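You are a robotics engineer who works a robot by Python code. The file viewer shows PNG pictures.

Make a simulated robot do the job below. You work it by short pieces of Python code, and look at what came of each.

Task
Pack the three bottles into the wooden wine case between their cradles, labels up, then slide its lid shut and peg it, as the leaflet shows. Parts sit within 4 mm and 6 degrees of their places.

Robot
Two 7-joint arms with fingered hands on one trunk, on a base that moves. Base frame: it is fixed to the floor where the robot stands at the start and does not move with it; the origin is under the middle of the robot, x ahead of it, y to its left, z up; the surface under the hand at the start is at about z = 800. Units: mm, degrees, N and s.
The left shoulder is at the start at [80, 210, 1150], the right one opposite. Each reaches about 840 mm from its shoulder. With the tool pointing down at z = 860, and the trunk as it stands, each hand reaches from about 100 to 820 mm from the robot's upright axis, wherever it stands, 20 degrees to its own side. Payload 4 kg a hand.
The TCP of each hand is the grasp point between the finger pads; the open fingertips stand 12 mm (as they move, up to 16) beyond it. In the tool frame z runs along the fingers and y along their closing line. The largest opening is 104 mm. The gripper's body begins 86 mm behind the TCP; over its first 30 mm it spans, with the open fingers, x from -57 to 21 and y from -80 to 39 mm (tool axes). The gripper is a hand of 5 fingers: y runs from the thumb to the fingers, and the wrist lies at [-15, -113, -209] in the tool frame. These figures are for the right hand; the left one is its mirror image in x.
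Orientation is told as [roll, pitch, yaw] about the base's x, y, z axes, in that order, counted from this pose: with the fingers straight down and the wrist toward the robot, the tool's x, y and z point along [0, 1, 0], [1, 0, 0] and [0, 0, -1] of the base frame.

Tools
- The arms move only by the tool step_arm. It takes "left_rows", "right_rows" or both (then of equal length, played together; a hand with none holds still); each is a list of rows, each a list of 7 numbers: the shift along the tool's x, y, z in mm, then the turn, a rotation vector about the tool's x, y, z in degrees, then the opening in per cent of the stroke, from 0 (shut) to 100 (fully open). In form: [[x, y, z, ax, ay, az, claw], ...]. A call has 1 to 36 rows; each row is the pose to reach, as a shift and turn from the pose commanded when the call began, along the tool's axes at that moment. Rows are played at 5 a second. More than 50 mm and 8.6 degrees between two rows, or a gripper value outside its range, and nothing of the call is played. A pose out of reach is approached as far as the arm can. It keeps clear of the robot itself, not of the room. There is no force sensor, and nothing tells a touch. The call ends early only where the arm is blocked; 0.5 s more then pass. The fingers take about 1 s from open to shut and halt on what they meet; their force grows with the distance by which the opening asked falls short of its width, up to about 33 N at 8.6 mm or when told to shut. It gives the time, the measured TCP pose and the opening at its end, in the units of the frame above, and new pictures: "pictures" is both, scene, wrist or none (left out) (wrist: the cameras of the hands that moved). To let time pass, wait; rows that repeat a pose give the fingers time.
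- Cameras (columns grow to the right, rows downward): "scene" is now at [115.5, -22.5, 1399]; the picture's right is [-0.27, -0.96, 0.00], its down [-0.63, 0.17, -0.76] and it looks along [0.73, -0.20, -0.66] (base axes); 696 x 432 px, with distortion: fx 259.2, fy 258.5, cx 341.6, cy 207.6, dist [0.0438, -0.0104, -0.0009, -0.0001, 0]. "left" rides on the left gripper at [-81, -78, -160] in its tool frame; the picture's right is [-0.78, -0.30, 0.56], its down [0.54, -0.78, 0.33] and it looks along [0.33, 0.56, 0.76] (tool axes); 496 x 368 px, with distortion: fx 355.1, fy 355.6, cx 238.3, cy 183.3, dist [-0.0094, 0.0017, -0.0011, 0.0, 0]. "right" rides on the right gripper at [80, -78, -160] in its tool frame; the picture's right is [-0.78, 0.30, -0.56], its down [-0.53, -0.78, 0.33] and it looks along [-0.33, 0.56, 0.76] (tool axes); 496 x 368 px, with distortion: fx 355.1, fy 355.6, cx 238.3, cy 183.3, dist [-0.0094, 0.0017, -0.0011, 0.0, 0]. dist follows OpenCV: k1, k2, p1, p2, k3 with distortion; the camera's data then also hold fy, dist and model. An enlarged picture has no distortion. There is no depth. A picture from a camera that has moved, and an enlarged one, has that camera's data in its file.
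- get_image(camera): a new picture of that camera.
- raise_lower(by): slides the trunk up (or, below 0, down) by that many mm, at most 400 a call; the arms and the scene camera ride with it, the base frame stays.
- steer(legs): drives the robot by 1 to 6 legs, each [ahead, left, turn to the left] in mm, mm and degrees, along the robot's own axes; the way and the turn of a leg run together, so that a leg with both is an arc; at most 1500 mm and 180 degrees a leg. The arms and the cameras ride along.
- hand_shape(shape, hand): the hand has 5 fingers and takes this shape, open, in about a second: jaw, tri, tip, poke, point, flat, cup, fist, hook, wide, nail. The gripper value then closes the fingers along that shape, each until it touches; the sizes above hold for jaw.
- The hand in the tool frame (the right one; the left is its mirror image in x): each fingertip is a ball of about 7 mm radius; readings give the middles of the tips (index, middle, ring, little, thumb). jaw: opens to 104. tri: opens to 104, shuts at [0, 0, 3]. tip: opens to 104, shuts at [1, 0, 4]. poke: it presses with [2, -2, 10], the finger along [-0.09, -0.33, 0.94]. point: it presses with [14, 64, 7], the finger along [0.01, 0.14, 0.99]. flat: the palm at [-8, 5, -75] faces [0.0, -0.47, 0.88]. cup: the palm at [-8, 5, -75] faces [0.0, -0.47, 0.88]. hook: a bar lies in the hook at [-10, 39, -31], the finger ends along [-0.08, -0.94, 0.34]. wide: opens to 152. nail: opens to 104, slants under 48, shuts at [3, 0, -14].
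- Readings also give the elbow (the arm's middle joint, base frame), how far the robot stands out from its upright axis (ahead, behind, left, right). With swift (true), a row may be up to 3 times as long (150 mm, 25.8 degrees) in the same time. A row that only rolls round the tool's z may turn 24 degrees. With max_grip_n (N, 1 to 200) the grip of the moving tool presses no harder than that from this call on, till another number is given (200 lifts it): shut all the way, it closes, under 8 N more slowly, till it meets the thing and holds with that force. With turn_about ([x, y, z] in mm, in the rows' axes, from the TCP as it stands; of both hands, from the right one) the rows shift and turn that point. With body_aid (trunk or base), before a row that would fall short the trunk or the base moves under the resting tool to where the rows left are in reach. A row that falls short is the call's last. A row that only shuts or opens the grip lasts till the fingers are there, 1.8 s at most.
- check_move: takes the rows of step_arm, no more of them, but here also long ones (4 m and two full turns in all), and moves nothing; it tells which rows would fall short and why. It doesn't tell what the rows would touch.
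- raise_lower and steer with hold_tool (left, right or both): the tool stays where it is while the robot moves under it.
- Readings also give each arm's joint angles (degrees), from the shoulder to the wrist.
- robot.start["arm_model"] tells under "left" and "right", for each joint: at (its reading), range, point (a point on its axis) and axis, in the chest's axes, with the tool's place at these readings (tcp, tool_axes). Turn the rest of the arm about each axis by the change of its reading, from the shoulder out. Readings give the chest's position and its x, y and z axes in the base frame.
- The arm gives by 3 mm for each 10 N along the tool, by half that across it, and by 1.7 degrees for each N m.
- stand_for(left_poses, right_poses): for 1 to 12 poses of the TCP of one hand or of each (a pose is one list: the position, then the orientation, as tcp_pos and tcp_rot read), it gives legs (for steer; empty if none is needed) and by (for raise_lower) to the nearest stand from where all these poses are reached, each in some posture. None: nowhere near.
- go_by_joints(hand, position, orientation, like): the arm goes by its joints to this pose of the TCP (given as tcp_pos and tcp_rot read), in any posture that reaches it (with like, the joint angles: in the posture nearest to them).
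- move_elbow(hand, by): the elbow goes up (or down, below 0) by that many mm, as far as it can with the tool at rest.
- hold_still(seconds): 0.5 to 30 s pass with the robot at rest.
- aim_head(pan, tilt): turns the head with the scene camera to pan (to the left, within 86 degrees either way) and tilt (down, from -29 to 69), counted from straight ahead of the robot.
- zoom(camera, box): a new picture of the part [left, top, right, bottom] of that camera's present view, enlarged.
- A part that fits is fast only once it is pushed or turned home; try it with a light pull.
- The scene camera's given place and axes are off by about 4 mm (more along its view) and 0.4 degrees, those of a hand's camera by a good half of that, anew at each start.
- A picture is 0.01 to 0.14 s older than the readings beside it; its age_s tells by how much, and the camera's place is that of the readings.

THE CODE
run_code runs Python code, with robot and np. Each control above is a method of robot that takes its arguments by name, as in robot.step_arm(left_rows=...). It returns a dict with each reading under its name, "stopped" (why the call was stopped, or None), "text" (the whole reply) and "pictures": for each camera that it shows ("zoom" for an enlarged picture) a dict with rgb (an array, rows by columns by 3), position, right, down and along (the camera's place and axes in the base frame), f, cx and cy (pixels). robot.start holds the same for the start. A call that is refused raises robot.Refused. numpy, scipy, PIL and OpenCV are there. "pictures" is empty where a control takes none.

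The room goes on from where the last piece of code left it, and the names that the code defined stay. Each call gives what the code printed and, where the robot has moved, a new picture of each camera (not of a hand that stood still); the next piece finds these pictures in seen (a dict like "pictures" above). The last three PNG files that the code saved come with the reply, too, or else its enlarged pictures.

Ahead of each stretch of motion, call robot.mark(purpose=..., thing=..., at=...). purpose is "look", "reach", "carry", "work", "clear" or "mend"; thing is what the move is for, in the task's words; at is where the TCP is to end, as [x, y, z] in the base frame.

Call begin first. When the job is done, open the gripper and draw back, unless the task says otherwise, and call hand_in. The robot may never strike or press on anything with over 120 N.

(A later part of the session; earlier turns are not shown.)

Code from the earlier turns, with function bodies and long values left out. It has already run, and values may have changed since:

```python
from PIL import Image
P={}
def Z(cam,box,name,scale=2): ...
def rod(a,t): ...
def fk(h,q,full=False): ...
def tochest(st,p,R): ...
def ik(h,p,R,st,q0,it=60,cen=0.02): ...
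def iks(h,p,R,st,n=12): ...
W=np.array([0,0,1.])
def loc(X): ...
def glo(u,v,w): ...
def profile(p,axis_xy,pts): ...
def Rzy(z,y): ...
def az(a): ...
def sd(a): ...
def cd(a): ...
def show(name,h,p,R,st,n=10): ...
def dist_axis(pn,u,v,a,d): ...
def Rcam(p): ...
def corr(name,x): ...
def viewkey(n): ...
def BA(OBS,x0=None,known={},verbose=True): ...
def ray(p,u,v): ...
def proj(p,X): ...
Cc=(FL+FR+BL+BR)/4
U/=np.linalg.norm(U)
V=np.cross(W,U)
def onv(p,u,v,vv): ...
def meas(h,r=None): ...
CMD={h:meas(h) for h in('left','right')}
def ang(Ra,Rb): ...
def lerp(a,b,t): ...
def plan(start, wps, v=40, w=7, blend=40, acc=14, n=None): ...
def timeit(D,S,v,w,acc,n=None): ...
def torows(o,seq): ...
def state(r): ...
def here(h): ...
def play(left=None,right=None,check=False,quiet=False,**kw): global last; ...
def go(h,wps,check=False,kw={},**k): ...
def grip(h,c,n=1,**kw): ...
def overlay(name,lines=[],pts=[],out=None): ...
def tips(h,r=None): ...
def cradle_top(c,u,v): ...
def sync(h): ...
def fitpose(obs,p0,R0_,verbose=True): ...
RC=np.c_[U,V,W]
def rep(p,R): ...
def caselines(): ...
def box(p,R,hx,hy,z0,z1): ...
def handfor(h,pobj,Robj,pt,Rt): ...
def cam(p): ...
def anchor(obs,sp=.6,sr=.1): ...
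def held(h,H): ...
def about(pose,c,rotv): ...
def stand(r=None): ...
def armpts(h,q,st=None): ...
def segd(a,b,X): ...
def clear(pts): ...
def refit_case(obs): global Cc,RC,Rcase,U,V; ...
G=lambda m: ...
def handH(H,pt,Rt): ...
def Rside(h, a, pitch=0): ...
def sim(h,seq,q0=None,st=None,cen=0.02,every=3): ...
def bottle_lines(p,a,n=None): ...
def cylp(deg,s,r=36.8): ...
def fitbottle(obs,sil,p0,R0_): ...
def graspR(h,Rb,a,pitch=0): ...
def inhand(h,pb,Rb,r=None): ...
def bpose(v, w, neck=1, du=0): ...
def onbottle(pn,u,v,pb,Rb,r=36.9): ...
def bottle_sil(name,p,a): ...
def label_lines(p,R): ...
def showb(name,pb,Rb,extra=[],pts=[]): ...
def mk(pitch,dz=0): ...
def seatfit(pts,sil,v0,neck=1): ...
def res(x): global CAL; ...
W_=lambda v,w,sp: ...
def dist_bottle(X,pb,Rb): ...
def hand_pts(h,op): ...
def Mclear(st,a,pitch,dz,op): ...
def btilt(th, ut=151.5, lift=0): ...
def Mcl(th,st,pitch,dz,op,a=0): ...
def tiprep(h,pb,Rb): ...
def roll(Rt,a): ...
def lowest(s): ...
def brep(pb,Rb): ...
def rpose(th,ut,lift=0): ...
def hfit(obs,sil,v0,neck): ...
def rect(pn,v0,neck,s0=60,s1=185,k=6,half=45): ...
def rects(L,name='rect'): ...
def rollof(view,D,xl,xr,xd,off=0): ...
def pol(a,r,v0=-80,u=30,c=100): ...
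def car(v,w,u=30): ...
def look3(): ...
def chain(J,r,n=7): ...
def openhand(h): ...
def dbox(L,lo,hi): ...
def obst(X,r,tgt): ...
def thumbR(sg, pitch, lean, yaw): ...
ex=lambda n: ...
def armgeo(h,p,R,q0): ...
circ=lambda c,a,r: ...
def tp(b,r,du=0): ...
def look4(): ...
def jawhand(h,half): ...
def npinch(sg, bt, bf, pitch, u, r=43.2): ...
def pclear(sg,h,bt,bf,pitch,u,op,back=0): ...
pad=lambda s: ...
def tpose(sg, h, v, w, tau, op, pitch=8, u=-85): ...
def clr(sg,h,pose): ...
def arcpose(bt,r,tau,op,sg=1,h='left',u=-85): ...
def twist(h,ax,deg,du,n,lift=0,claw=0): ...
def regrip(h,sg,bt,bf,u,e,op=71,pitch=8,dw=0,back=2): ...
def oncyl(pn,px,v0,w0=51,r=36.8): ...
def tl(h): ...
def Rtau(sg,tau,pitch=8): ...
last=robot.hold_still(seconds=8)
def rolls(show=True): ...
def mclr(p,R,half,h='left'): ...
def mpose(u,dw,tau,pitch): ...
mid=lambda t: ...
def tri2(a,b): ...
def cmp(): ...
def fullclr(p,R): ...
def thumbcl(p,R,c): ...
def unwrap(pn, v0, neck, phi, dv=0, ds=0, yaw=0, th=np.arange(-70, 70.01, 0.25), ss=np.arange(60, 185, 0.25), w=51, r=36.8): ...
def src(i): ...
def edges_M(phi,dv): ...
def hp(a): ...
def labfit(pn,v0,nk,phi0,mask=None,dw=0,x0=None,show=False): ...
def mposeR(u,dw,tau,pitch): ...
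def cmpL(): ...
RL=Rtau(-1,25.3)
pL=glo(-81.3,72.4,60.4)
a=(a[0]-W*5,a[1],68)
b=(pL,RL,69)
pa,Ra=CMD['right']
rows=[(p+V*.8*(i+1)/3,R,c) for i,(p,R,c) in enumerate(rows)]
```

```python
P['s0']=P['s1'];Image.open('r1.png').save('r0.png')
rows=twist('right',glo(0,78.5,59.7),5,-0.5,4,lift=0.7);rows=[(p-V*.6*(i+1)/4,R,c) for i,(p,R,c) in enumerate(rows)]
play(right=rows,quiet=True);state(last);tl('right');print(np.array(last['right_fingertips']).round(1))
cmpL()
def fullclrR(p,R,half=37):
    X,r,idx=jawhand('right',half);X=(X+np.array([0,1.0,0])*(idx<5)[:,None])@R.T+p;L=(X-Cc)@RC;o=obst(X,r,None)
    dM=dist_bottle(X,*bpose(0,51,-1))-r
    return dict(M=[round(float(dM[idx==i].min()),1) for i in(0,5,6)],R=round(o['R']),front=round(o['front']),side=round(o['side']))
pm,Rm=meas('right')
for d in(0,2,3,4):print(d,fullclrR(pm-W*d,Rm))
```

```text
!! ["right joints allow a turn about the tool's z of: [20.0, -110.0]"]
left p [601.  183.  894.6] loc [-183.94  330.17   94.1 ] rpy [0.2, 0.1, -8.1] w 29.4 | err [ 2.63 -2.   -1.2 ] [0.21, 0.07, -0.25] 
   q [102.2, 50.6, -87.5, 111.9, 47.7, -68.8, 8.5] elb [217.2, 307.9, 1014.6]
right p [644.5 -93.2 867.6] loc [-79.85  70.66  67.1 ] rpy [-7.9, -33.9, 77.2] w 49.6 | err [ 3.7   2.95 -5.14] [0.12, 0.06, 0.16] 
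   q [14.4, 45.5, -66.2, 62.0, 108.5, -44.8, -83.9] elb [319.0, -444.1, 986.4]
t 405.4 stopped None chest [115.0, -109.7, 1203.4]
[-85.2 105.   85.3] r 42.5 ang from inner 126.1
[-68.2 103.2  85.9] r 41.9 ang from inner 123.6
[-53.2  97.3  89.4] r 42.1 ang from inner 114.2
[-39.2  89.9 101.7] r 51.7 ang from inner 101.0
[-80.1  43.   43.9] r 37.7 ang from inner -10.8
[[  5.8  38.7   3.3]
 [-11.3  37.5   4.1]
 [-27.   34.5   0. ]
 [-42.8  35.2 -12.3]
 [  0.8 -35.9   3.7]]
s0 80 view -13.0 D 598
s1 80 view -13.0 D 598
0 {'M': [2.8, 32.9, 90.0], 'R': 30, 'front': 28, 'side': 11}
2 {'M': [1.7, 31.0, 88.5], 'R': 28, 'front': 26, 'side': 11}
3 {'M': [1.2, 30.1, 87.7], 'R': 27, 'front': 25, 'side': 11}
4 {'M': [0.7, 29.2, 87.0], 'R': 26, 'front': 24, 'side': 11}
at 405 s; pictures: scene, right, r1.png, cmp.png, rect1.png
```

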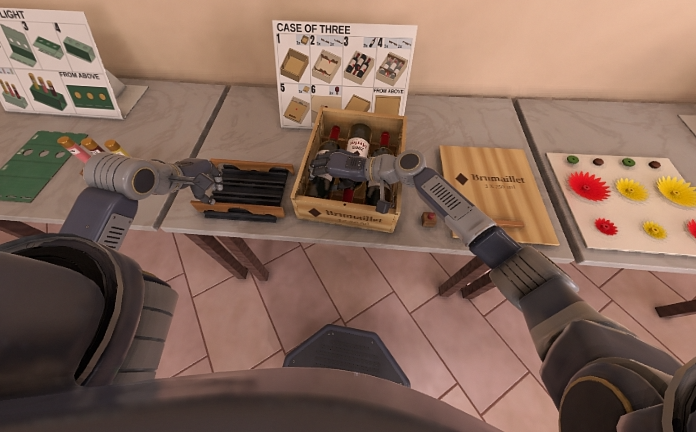

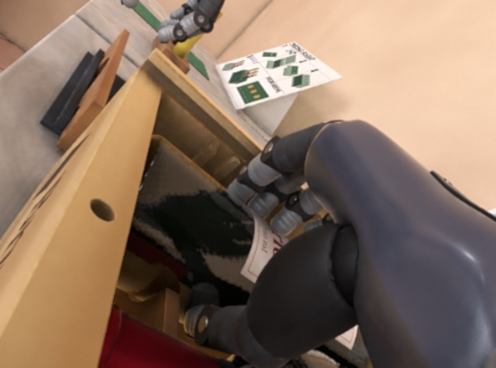

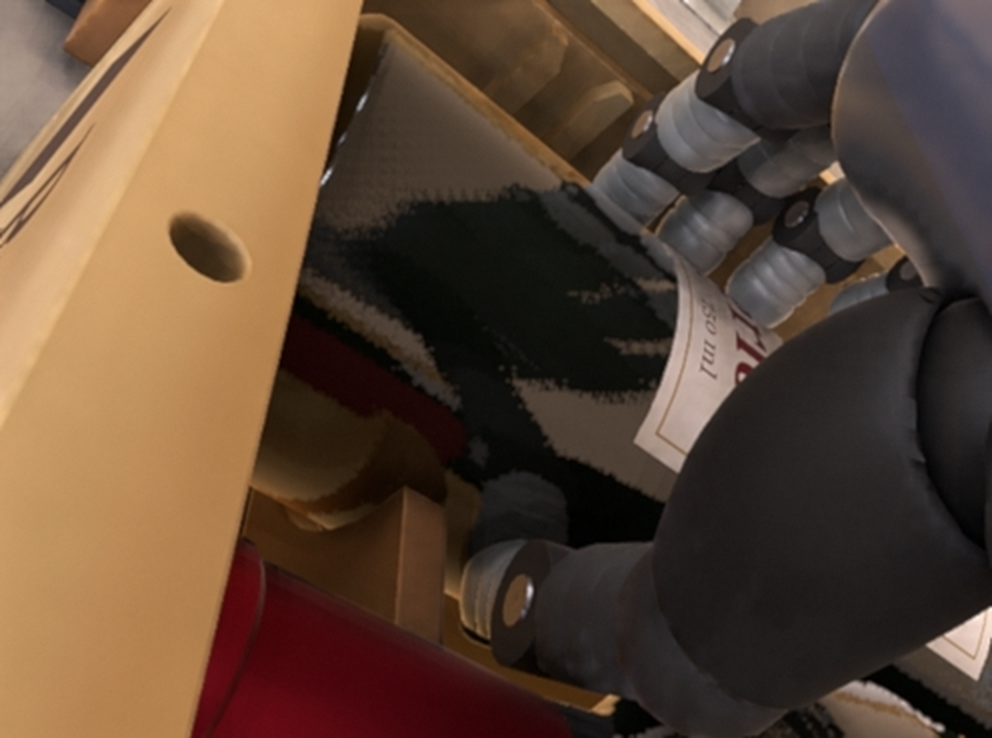

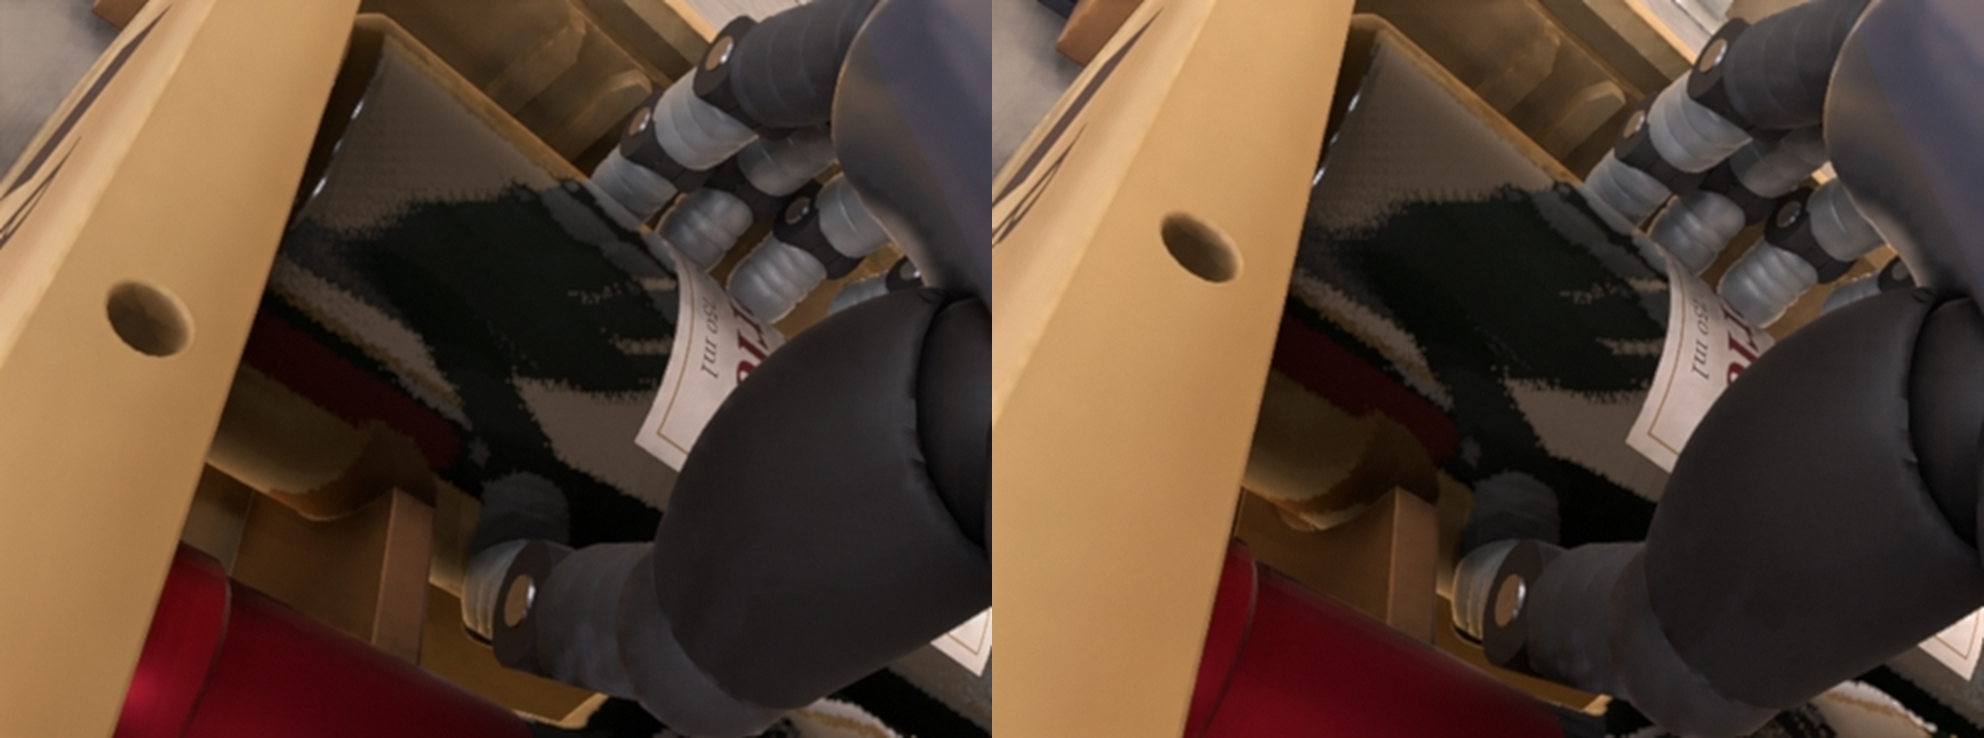

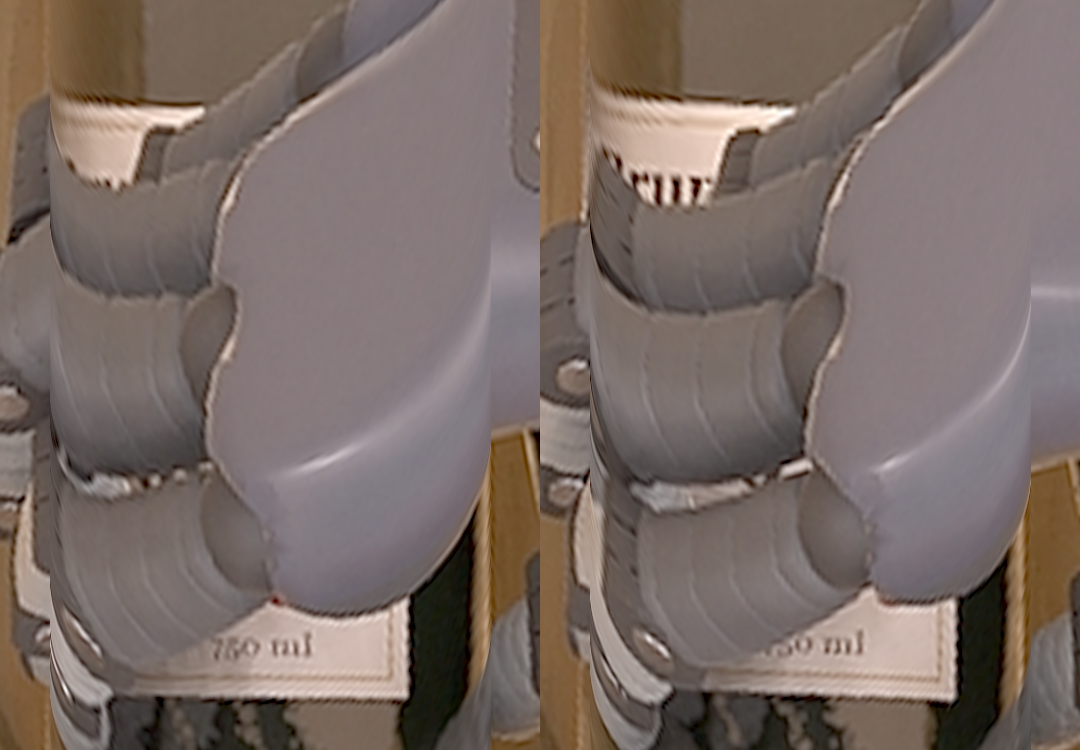

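```python
P['s0']=P['s1'];Image.open('r1.png').save('r0.png')
pa,Ra=CMD['right']
play(right=[(pa-W*2.5,Ra,0),(pa-W*5.3-V*.2,Ra,0),(pa-W*7-V*.4,Ra,0)],quiet=True);state(last);tl('right');print(np.array(last['right_fingertips']).round(1))
cmpL()
pm,Rm=meas('right')
for tau,v_,w_,op in((34,*loc(pm)[1:],62),(34,*loc(pm)[1:],66),(31,70.5,65,66),(31,70.5,65,69),(28,70.5,66,69),(26,70,68,69),(26,70.5,67,70),(24,70,69,70),(25,67,75,70),(25,63,85,70)):
    print(tau,v_,w_,op,clr(-1,'right',(glo(-80,v_,w_),Rtau(-1,tau),op)))
```

```text
!! ["right joints allow a turn about the tool's z of: [20.0, -110.0]"]
left p [599.2 182.7 895.3] loc [-185.62  329.47   94.8 ] rpy [0.2, 0.0, -8.1] w 29.4 | err [ 0.83 -2.3  -0.5 ] [0.2, -0.03, -0.25] 
   q [102.2, 50.6, -87.5, 111.8, 47.7, -68.8, 8.5] elb [216.8, 307.8, 1015.2]
right p [643.  -95.2 866.1] loc [-80.87  68.37  65.6 ] rpy [-8.1, -34.1, 77.3] w 49.6 | err [2.29 1.34 0.36] [0.27, -0.15, 0.15] 
   q [14.7, 45.6, -67.3, 61.5, 110.3, -44.4, -85.5] elb [319.5, -443.7, 990.2]
t 406.1 stopped None chest [113.7, -109.2, 1205.7]
[-85.2 102.8  83.3] r 39.5 ang from inner 125.2
[-69.2 100.8  84.6] r 39.5 ang from inner 121.8
[-53.9  94.7  88.2] r 40.0 ang from inner 111.6
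[-40.3  87.5 100.4] r 50.0 ang from inner 98.6
[-80.1  40.1  43.1] r 40.6 ang from inner -11.2
[[  4.8  38.4   4. ]
 [-11.3  37.5   4.1]
 [-27.4  34.4  -0.1]
 [-42.8  35.2 -12.3]
 [ -0.3 -36.    2.9]]
s0 80 view -13.0 D 598
s1 80 view -13.0 D 599
34 68.37121226765808 65.60000000000002 62 {'M': -1.4, 'wall': 12.2, 'thumbR': -0.2, 'fingR': -3.5, 'crad': 9, 'other': 28}
34 68.37121226765808 65.60000000000002 66 {'M': -2.3, 'wall': 10.5, 'thumbR': 1.8, 'fingR': -1.5, 'crad': 9, 'other': 28}
31 70.5 65 66 {'M': 0.1, 'wall': 7.4, 'thumbR': 0.7, 'fingR': -1.6, 'crad': 9, 'other': 35}
31 70.5 65 69 {'M': -0.6, 'wall': 6.1, 'thumbR': 2.2, 'fingR': -0.1, 'crad': 9, 'other': 35}
28 70.5 66 69 {'M': 0.6, 'wall': 5.1, 'thumbR': 2.9, 'fingR': -0.2, 'crad': 10, 'other': 43}
26 70 68 69 {'M': 1.2, 'wall': 4.4, 'thumbR': 3.7, 'fingR': 0.2, 'crad': 11, 'other': 50}
26 70.5 67 70 {'M': 0.9, 'wall': 3.5, 'thumbR': 3.8, 'fingR': 0.4, 'crad': 10, 'other': 49}
24 70 69 70 {'M': 1.6, 'wall': 2.8, 'thumbR': 4.8, 'fingR': 0.8, 'crad': 11, 'other': 55}
25 67 75 70 {'M': 1.3, 'wall': 6.4, 'thumbR': 7.5, 'fingR': 3.8, 'crad': 13, 'other': 54}
25 63 85 70 {'M': 1.7, 'wall': 11.2, 'thumbR': 12.9, 'fingR': 10.3, 'crad': 16, 'other': 55}
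at 406 s; pictures: scene, r1.png, cmp.png, rect1.png
```

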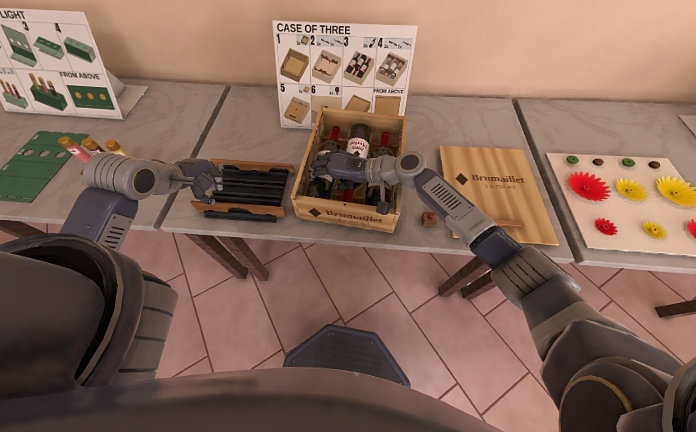

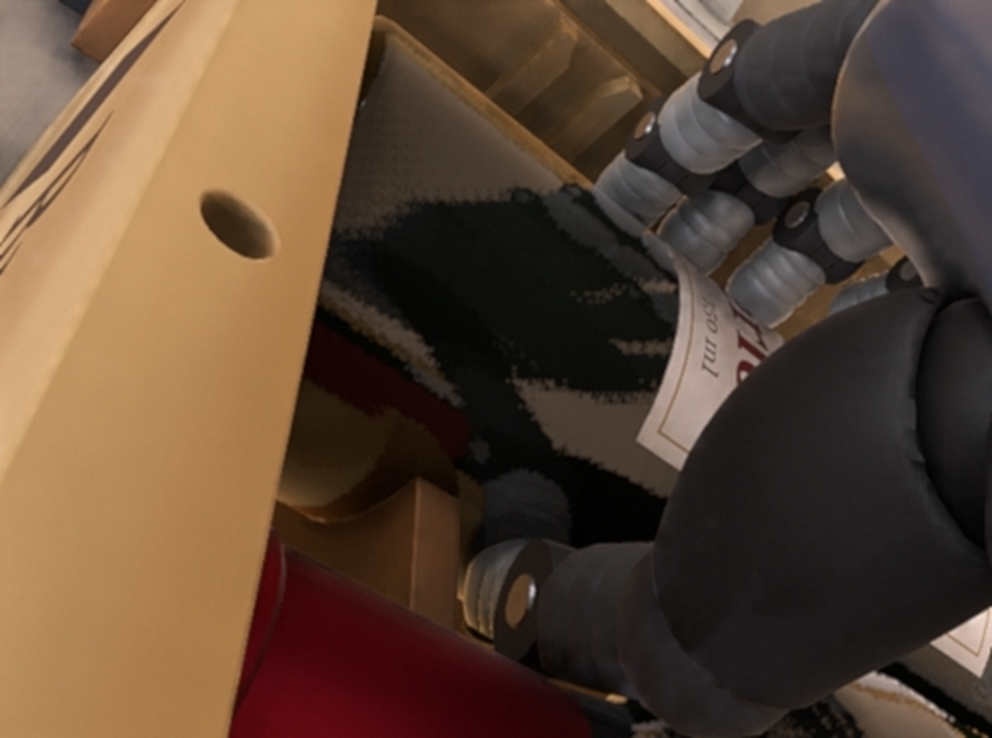

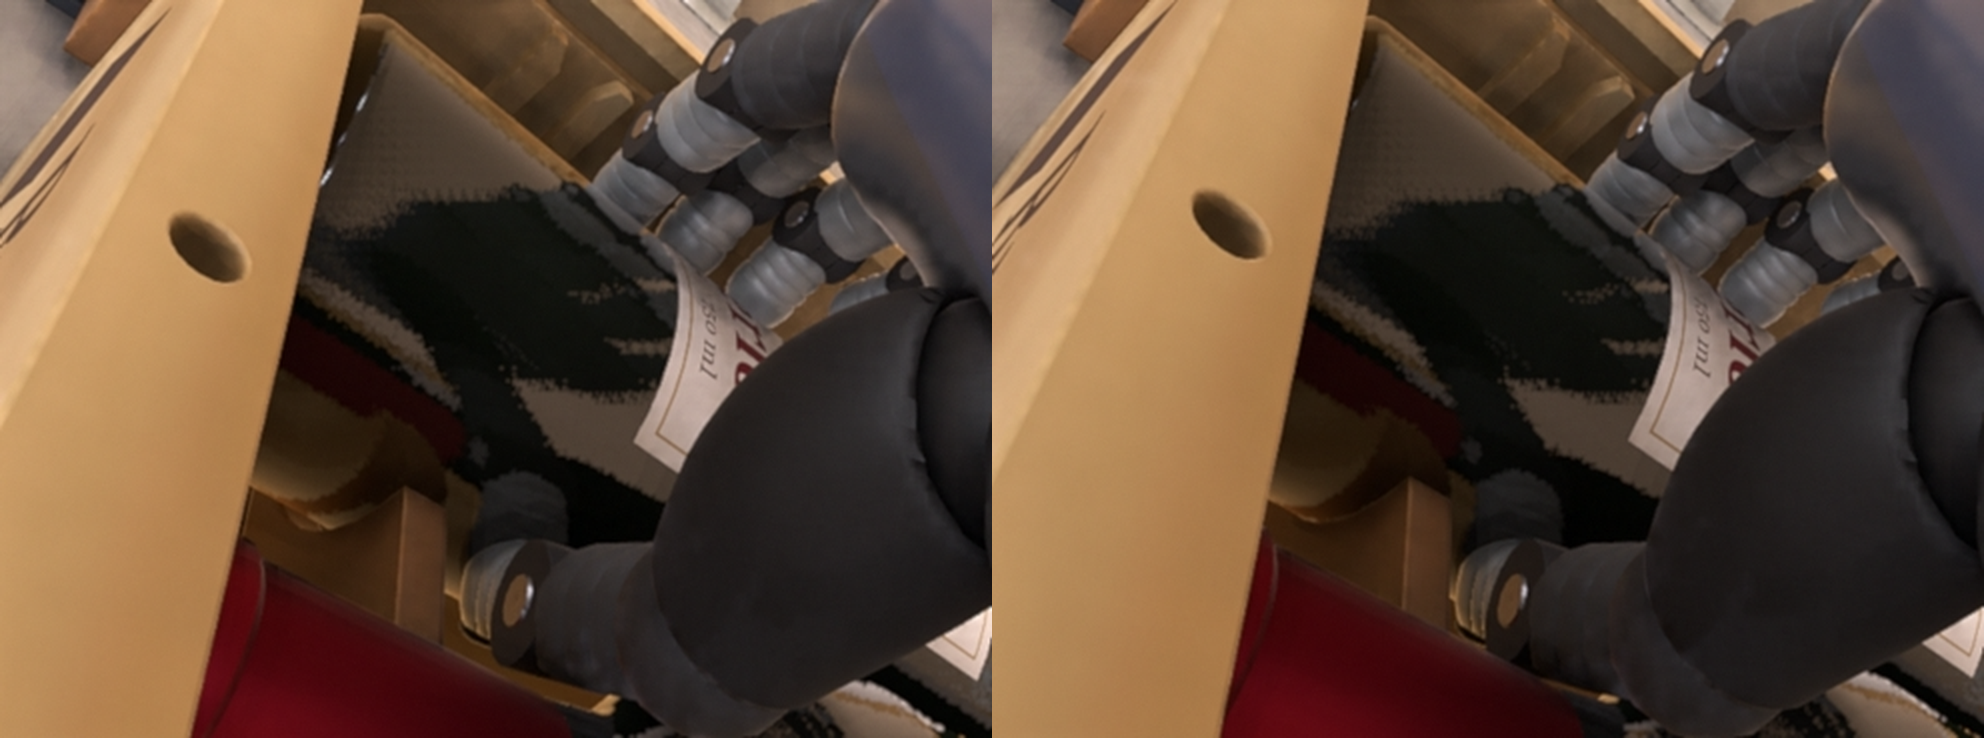

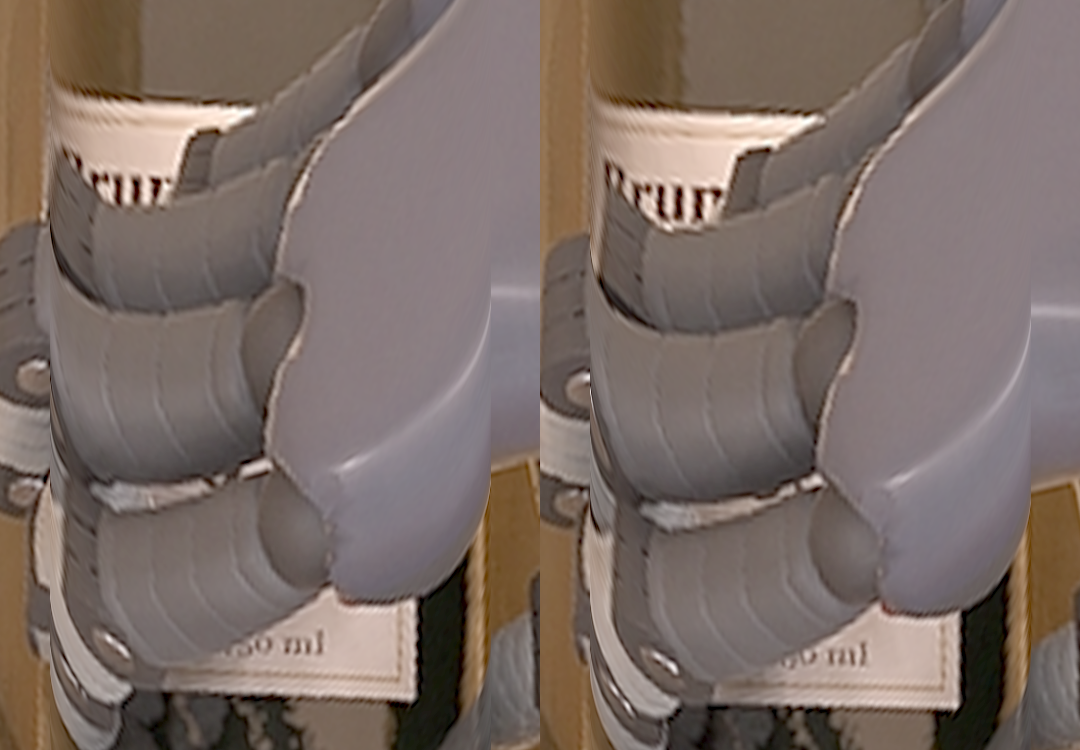

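```python
pa,Ra=CMD['right'];e=U*1.5+V*1.5-W*.5
rows=[(pa,Ra,65)]+[(glo(-80.5,v_,w_)-e,Rtau(-1,tau),op) for tau,v_,w_,op in((32,69.3,66,67),(28.5,70.2,67,69),(25.5,69.5,70,70),(25,67.5,76,70),(25,63.5,87,70))]
pM,RM_=mposeR(82,5,8,15);hovM=pM-RM_[:,2]*22+W*18
S=plan(rows[-1],[(glo(-78,50,122),Rtau(-1,24),72,22),(glo(10,15,140),lerp((0*U,Rtau(-1,24),0),(0*U,RM_,0),.7)[1],77),(hovM,RM_,77,25)],v=38,w=7,blend=30,acc=11)
for s_ in S: print(loc(s_[0]).round(),mclr(s_[0],s_[1],s_[2]*.52+7,h='right'))
robot.mark(purpose='clear',thing='left bottle',at=list(map(float,glo(-78,50,122))))
play(right=rows,quiet=True) if False else None
r=play(right=rows+S,check=True)
```

```text
[-81.  59.  95.] {'R': 55.9, 'L': 18.3, 'M': [5.0, 80.1, 75.9, 74.9, 76.0], 'crad': [174.5, 187.6, 172.0, 158.9], 'walls': 14.8}
[-78.  53. 112.] {'R': 58.0, 'L': 33.3, 'M': [11.7, 84.2, 80.5, 80.9, 84.7], 'crad': [174.5, 190.4, 175.5, 163.6], 'walls': 25.0}
[-57.  42. 126.] {'R': 54.5, 'L': 44.0, 'M': [14.4, 79.9, 79.3, 82.8, 90.2], 'crad': [158.1, 176.2, 162.4, 152.6], 'walls': 40.0}
[-23.  28. 133.] {'R': 48.9, 'L': 47.8, 'M': [24.2, 73.4, 75.0, 79.9, 90.2], 'crad': [131.0, 149.4, 137.5, 130.7], 'walls': 51.6}
[  9.  16. 135.] {'R': 43.3, 'L': 47.8, 'M': [32.4, 65.8, 68.0, 73.8, 86.4], 'crad': [106.3, 123.4, 113.9, 110.6], 'walls': 60.3}
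[ 33.   8. 125.] {'R': 31.8, 'L': 38.5, 'M': [29.1, 52.1, 54.5, 60.8, 74.2], 'crad': [82.4, 97.9, 90.0, 89.3], 'walls': 63.0}
[ 53.   2. 112.] {'R': 19.9, 'L': 27.9, 'M': [23.3, 37.5, 39.9, 46.3, 59.9], 'crad': [60.1, 74.1, 67.8, 69.8], 'walls': 65.6}
[ 69.  -2. 103.] {'R': 15.2, 'L': 23.6, 'M': [20.3, 26.4, 28.8, 35.2, 49.0], 'crad': [43.5, 56.3, 52.0, 57.1], 'walls': 47.7}
[75. -4. 98.] {'R': 15.0, 'L': 23.6, 'M': [19.4, 21.5, 24.0, 30.4, 44.2], 'crad': [36.5, 48.6, 45.6, 52.4], 'walls': 39.8}
15 rows; every row is in reach
right fingertips at the last pose, as now bent (base frame): [[785.0, -163.0, 897.0], [800.0, -167.0, 901.0], [814.0, -174.0, 909.0], [825.0, -179.0, 924.0], [773.0, -236.0, 889.0]]
at 406 s; pictures: scene
```

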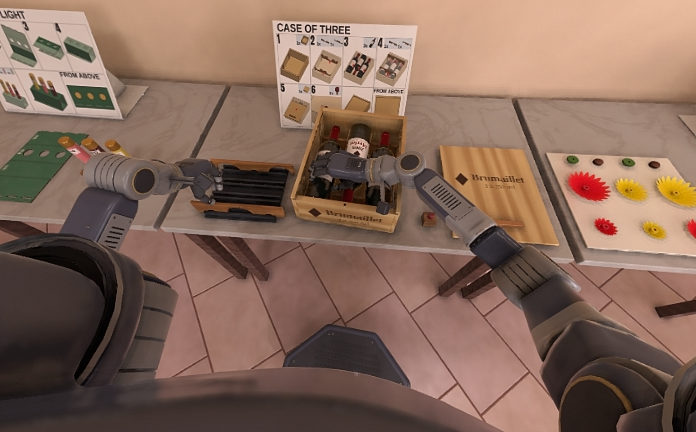

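```python
play(right=rows,quiet=True)
robot.mark(purpose='mend',thing='middle bottle (label straight up)',at=list(map(float,pM)))
play(right=S)
print((meas('right')[0]-CMD['right'][0])@RC)
rolls()
Z('scene',[296,95,420,215],'s1')
```

```text
!! ["right joints allow a turn about the tool's z of: [20.0, -110.0]"]
!! ["right joints allow a turn about the tool's z of: [30.0, -10.0]"]
left p [599.4 182.4 895.2] loc [-185.36  329.22   94.7 ] rpy [0.2, 0.0, -8.1] w 29.4 | err [ 1.03 -2.6  -0.6 ] [0.2, -0.03, -0.25] 
   q [102.2, 50.6, -87.5, 111.9, 47.7, -68.8, 8.5] elb [215.7, 307.2, 1014.5]
right p [ 781.  -200.9  897.2] loc [77.25 -3.84 96.7 ] rpy [-15.1, -8.5, 76.8] w 81.5 | err [ 1.87 -0.14 -1.64] [0.46, -0.21, -0.31] 
   q [-1.6, 72.8, -66.0, 24.7, 103.4, -56.5, -84.7] elb [417.5, -408.3, 1105.9]
t 411.4 stopped None chest [114.1, -109.5, 1205.3]
[ 1.85  0.28 -1.64]
t 411.4 L,M,R (roll,y,area) [(6.0, 329.1, 8767), (-7.8, 327.2, 9248), (-4.7, 334.5, 9192)]
at 411 s; pictures: scene, right, rect1.png, s1.png
```

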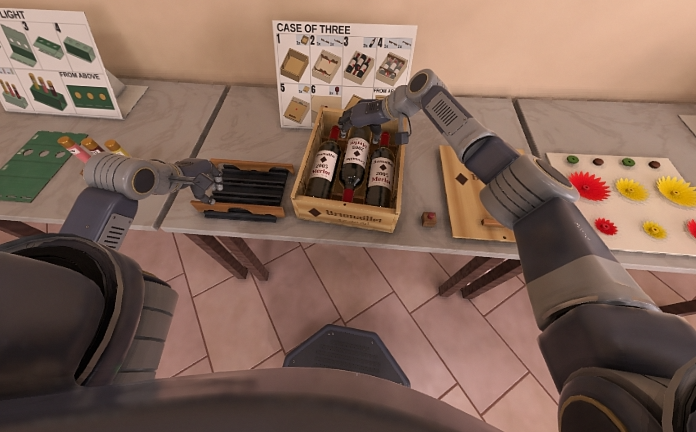

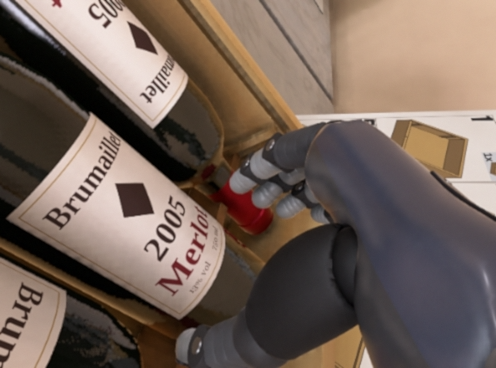

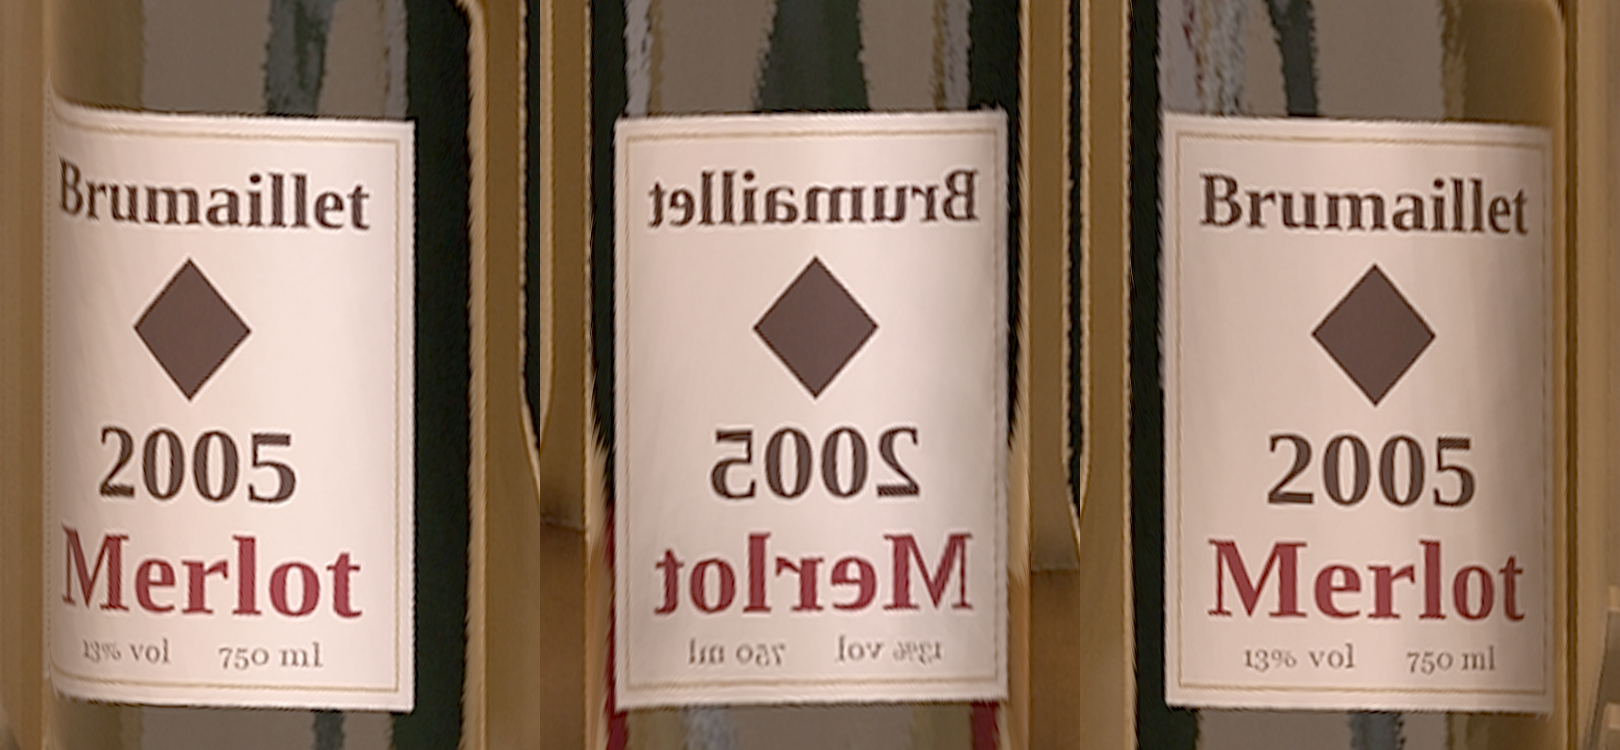

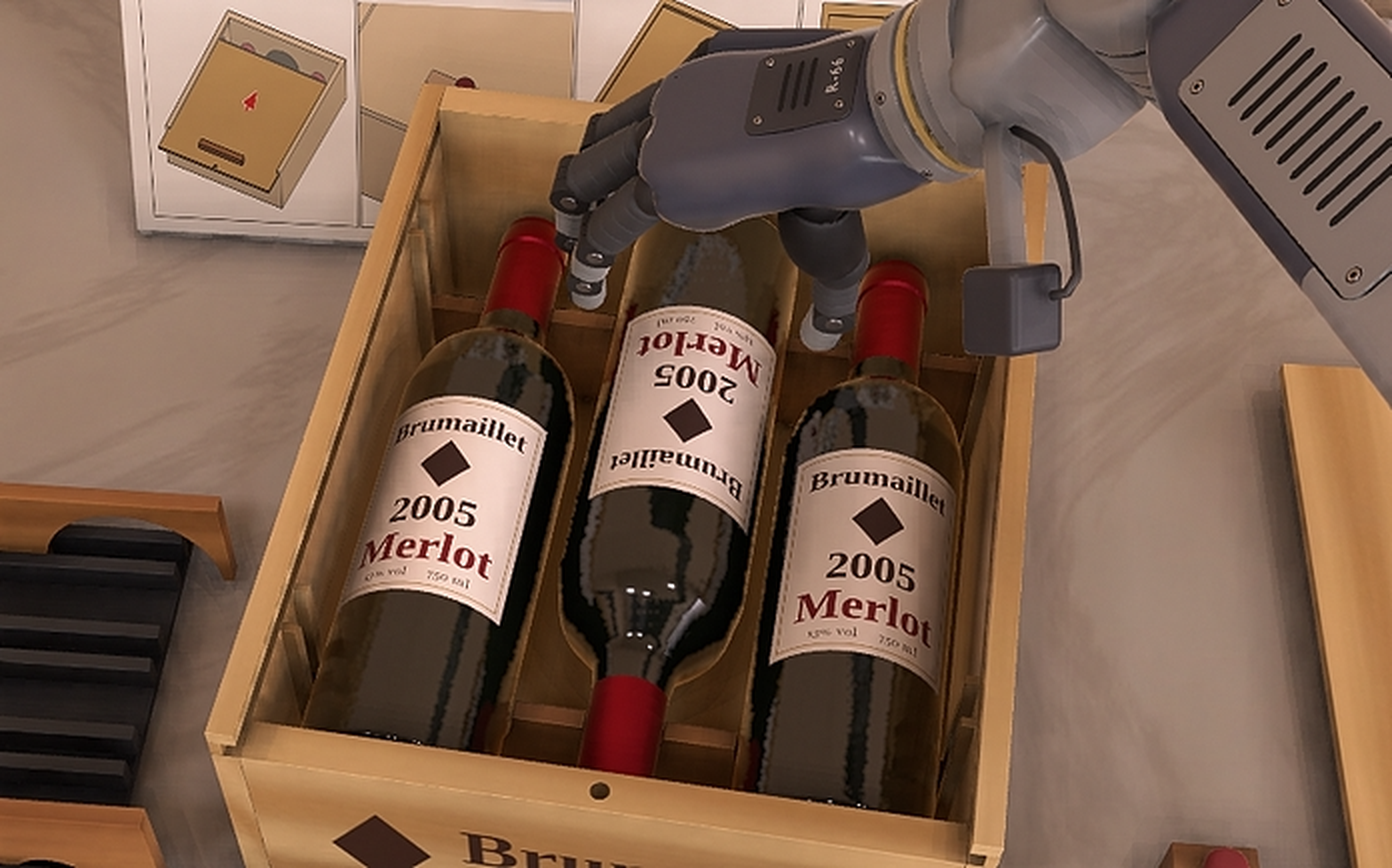

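```python
def fit3(x=(5,-7,-4)):
    o=[labfit('s2',80,1,x[0],x0=[x[0],1.1,-.3,0]),labfit('s3',0,-1,x[1],x0=[x[1],.8,0,0]),labfit('s4',-80,1,x[2],x0=[x[2],1,-1.1,0])]
    print('t',last['time'],[(a.tolist(),b) for a,b in o]);return o
fit3()
Z('right',[0,90,260,340],'r1')
print(labfit('r1',0,-1,-7,x0=[-7,0,0,0]))
im=unwrap('r1',0,-1,-7)[::-1,::-1].clip(0,255).astype('uint8').copy();im[:,280]=(0,255,0);Image.fromarray(im).save('unw.png')
```

```text
t 411.4 [([5.0, 1.37, -0.44, 0.11], 0.066), ([-7.33, 0.49, -0.05, 0.14], 0.038), ([-4.75, 0.78, -1.14, 0.32], 0.061)]
(array([-7.58, -0.73, -0.45,  0.18]), 0.108)
at 411 s; pictures: r1.png, unw.png
```

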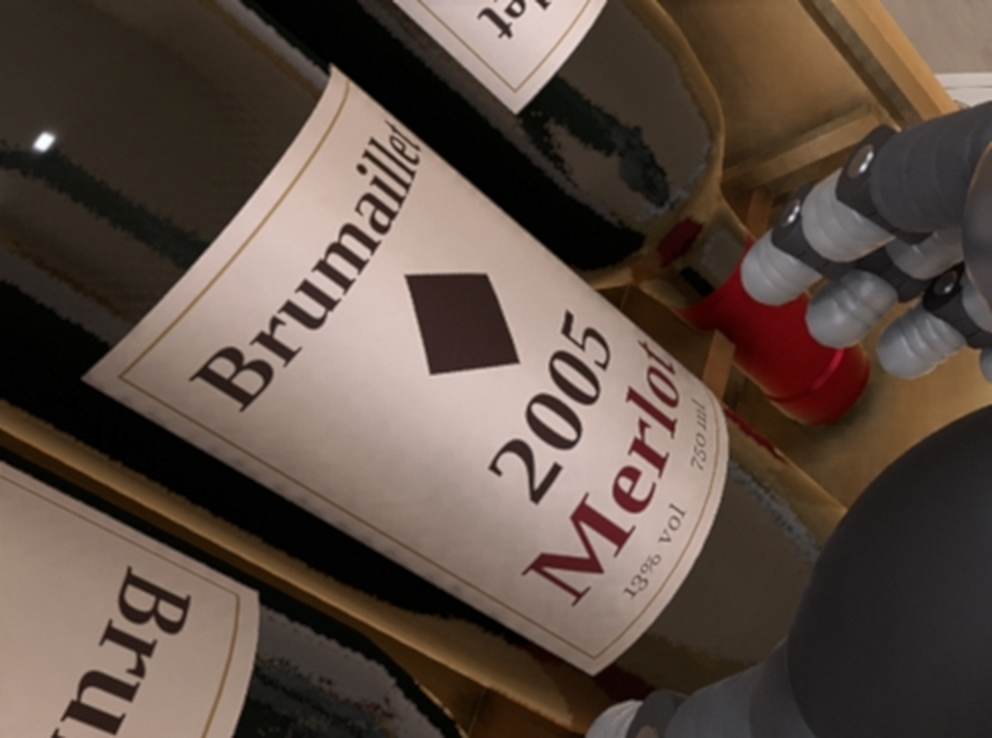

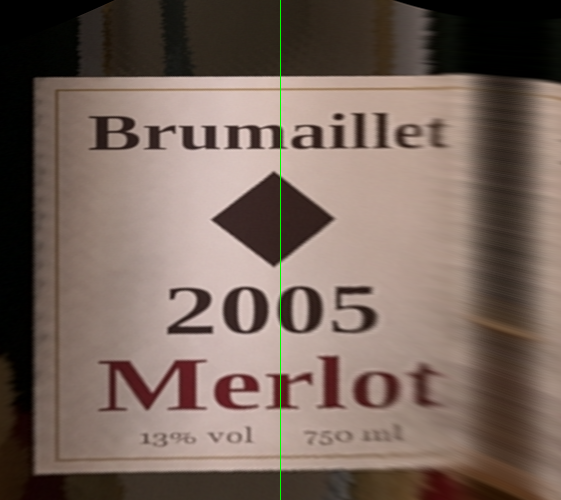

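```python
e=U*1.8+V*.3-W*.5
S=plan(here('right'),[(pM-e-RM_[:,2]*16,RM_,77),(pM-e,RM_,77)],v=16,acc=8)
pa,Ra,_=S[-1]
play(right=S+[(pa,Ra,0)]*4);print((meas('right')[0]-CMD['right'][0])@RC);print(np.array(last['right_fingertips']).round(1))
for t in tips('right'): print(loc(t).round(1))
rolls();fit3()
Z('right',[0,90,400,368],'r1')
```

```text
!! ["right joints allow a turn about the tool's z of: [30.0, 0.0]"]
left p [599.4 182.4 895.3] loc [-185.36  329.22   94.8 ] rpy [0.2, 0.0, -8.1] w 29.4 | err [ 1.03 -2.6  -0.5 ] [0.2, -0.03, -0.25] 
   q [102.2, 50.6, -87.5, 111.9, 47.7, -68.8, 8.5] elb [215.7, 307.2, 1014.5]
right p [ 784.3 -199.1  858.6] loc [80.06 -1.35 58.1 ] rpy [-15.0, -7.7, 76.9] w 57.9 | err [ 0.78 -0.06 -1.7 ] [-0.29, 0.07, -0.2] 
   q [-7.3, 71.6, -62.4, 13.3, 104.9, -55.7, -93.6] elb [422.1, -378.4, 1100.7]
t 414.6 stopped None chest [114.0, -109.4, 1205.3]
[ 0.77  0.12 -1.7 ]
[[  6.3  40.    4.1]
 [-10.1  39.2   4.1]
 [-27.7  39.5  -0.5]
 [-42.9  35.3 -12.1]
 [  0.4 -40.5   3.1]]
[75.2 39.1 57.9]
[91.  37.6 62. ]
[106.8  36.7  71. ]
[118.5  30.4  85.4]
[ 80.3 -41.1  49.6]
t 414.6 L,M,R (roll,y,area) [(6.2, 329.0, 8738), (-8.1, 326.9, 9242), (-5.0, 334.4, 9170)]
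t 414.6 [([5.19, 1.37, -0.41, 0.1], 0.065), ([-7.59, 0.49, 0.02, 0.12], 0.038), ([-4.99, 0.74, -1.12, 0.34], 0.06)]
at 415 s; pictures: scene, right, rect1.png, r1.png
```

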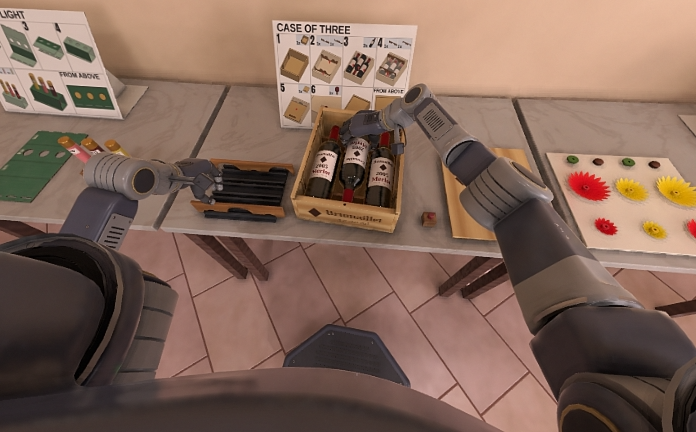

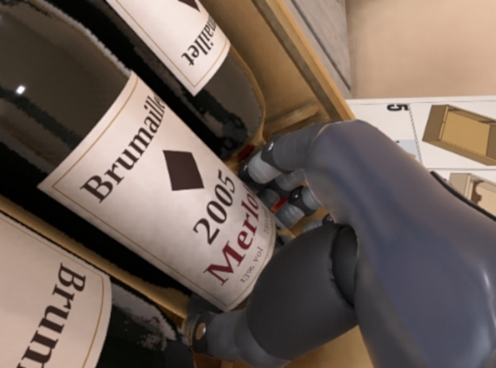

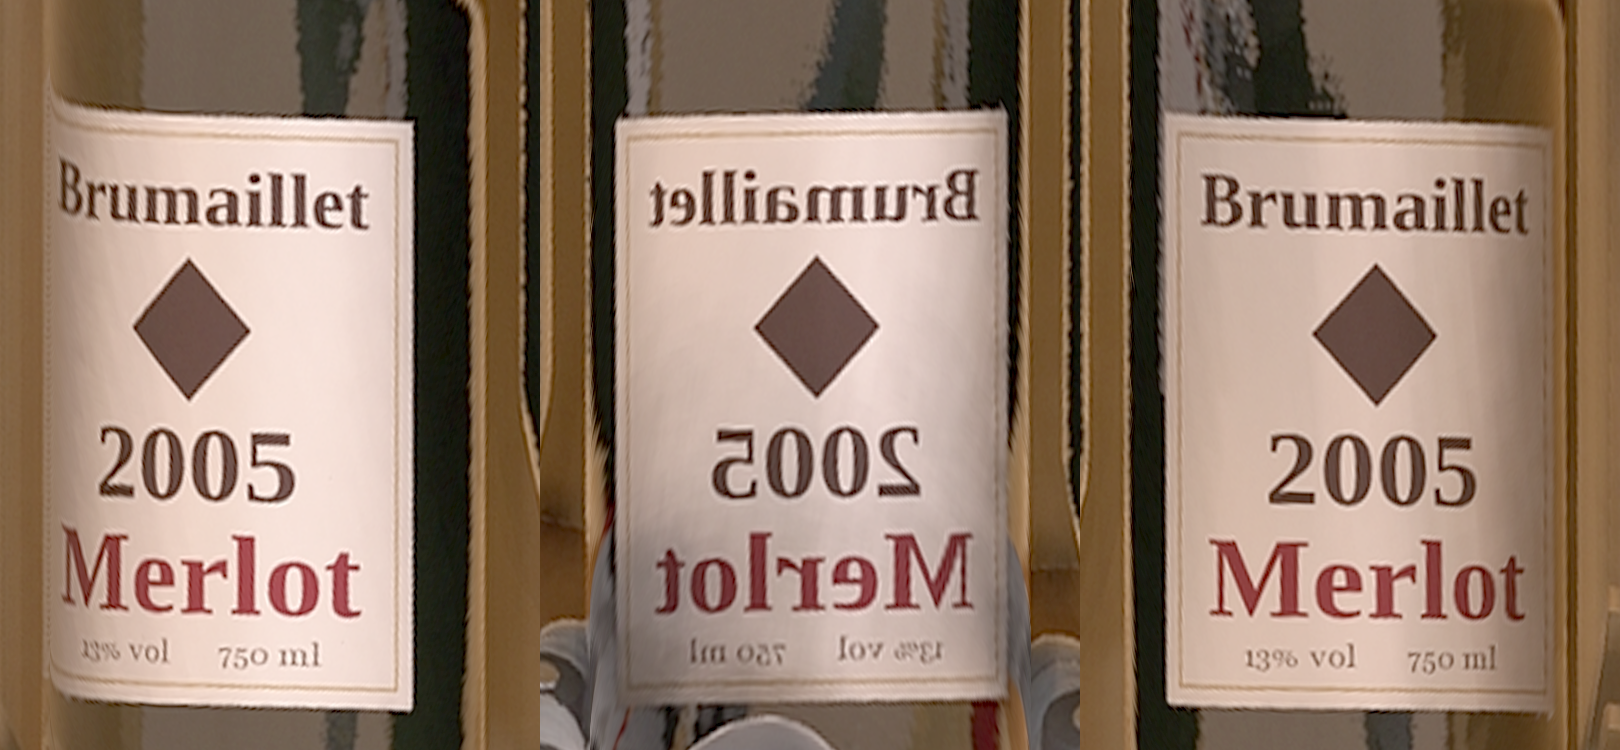

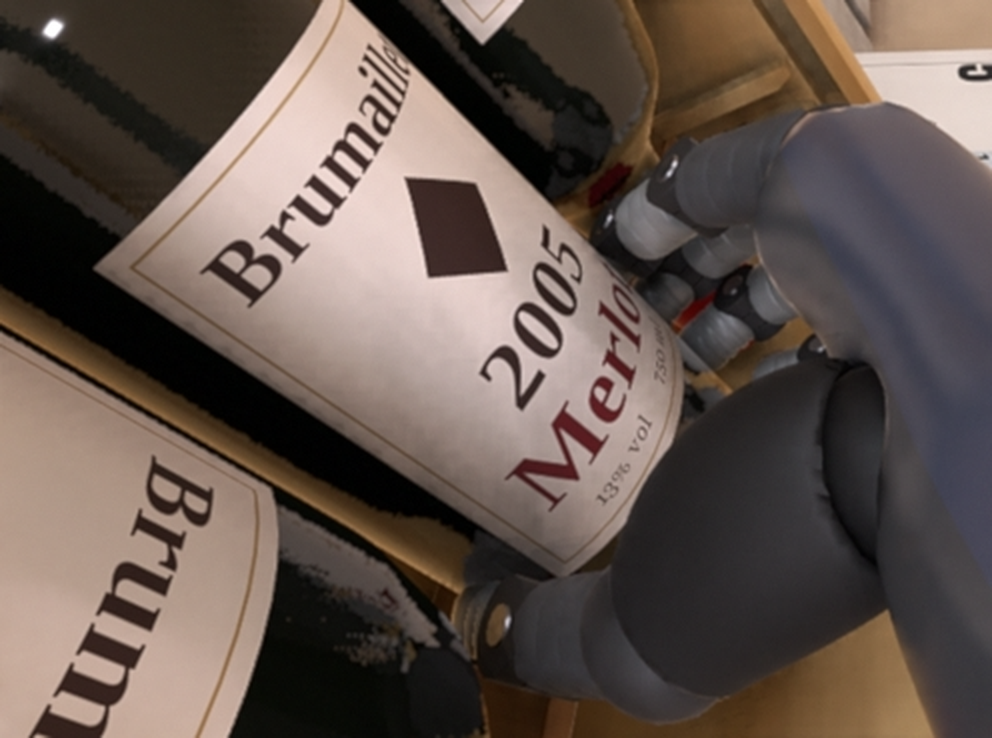

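```python
pa,Ra=CMD['right'];rows=[(pa+W*2.5,Ra,0),(pa+W*5,Ra,0)]
for t in(.2,.55,.87,1):
    p,R=about((pa,Ra),glo(0,0,52.5),-U*7.6*t);rows.append((p+W*6.8,R,0))
play(right=rows);print((meas('right')[0]-CMD['right'][0])@RC)
rolls();fit3((5,0,-5))
```

```text
!! ["right joints allow a turn about the tool's z of: [30.0, 0.0]"]
left p [599.5 182.7 895. ] loc [-185.33  329.54   94.5 ] rpy [0.2, 0.1, -8.1] w 29.4 | err [ 1.13 -2.3  -0.8 ] [0.21, 0.07, -0.25] 
   q [102.3, 50.6, -87.5, 112.0, 47.7, -68.9, 8.5] elb [215.7, 307.2, 1014.5]
right p [ 785.  -198.7  861.1] loc [80.66 -0.8  60.6 ] rpy [-15.0, -0.4, 77.1] w 57.3 | err [ 1.26 -0.61 -6.13] [0.0, 0.0, 0.0] 
   q [-9.6, 74.1, -66.7, 13.3, 99.5, -56.4, -87.0] elb [426.8, -368.2, 1115.5]
t 416.3 stopped None chest [116.0, -109.7, 1204.1]
[ 1.36 -0.32 -6.13]
t 416.3 L,M,R (roll,y,area) [(6.2, 329.0, 8757), (-1.1, 325.0, 9392), (-5.1, 334.5, 9172)]
t 416.3 [([5.22, 1.36, -0.42, 0.1], 0.066), ([-0.84, 0.64, 0.2, -0.13], 0.094), ([-5.05, 0.73, -1.14, 0.33], 0.06)]
at 416 s; pictures: scene, right, rect1.png
```

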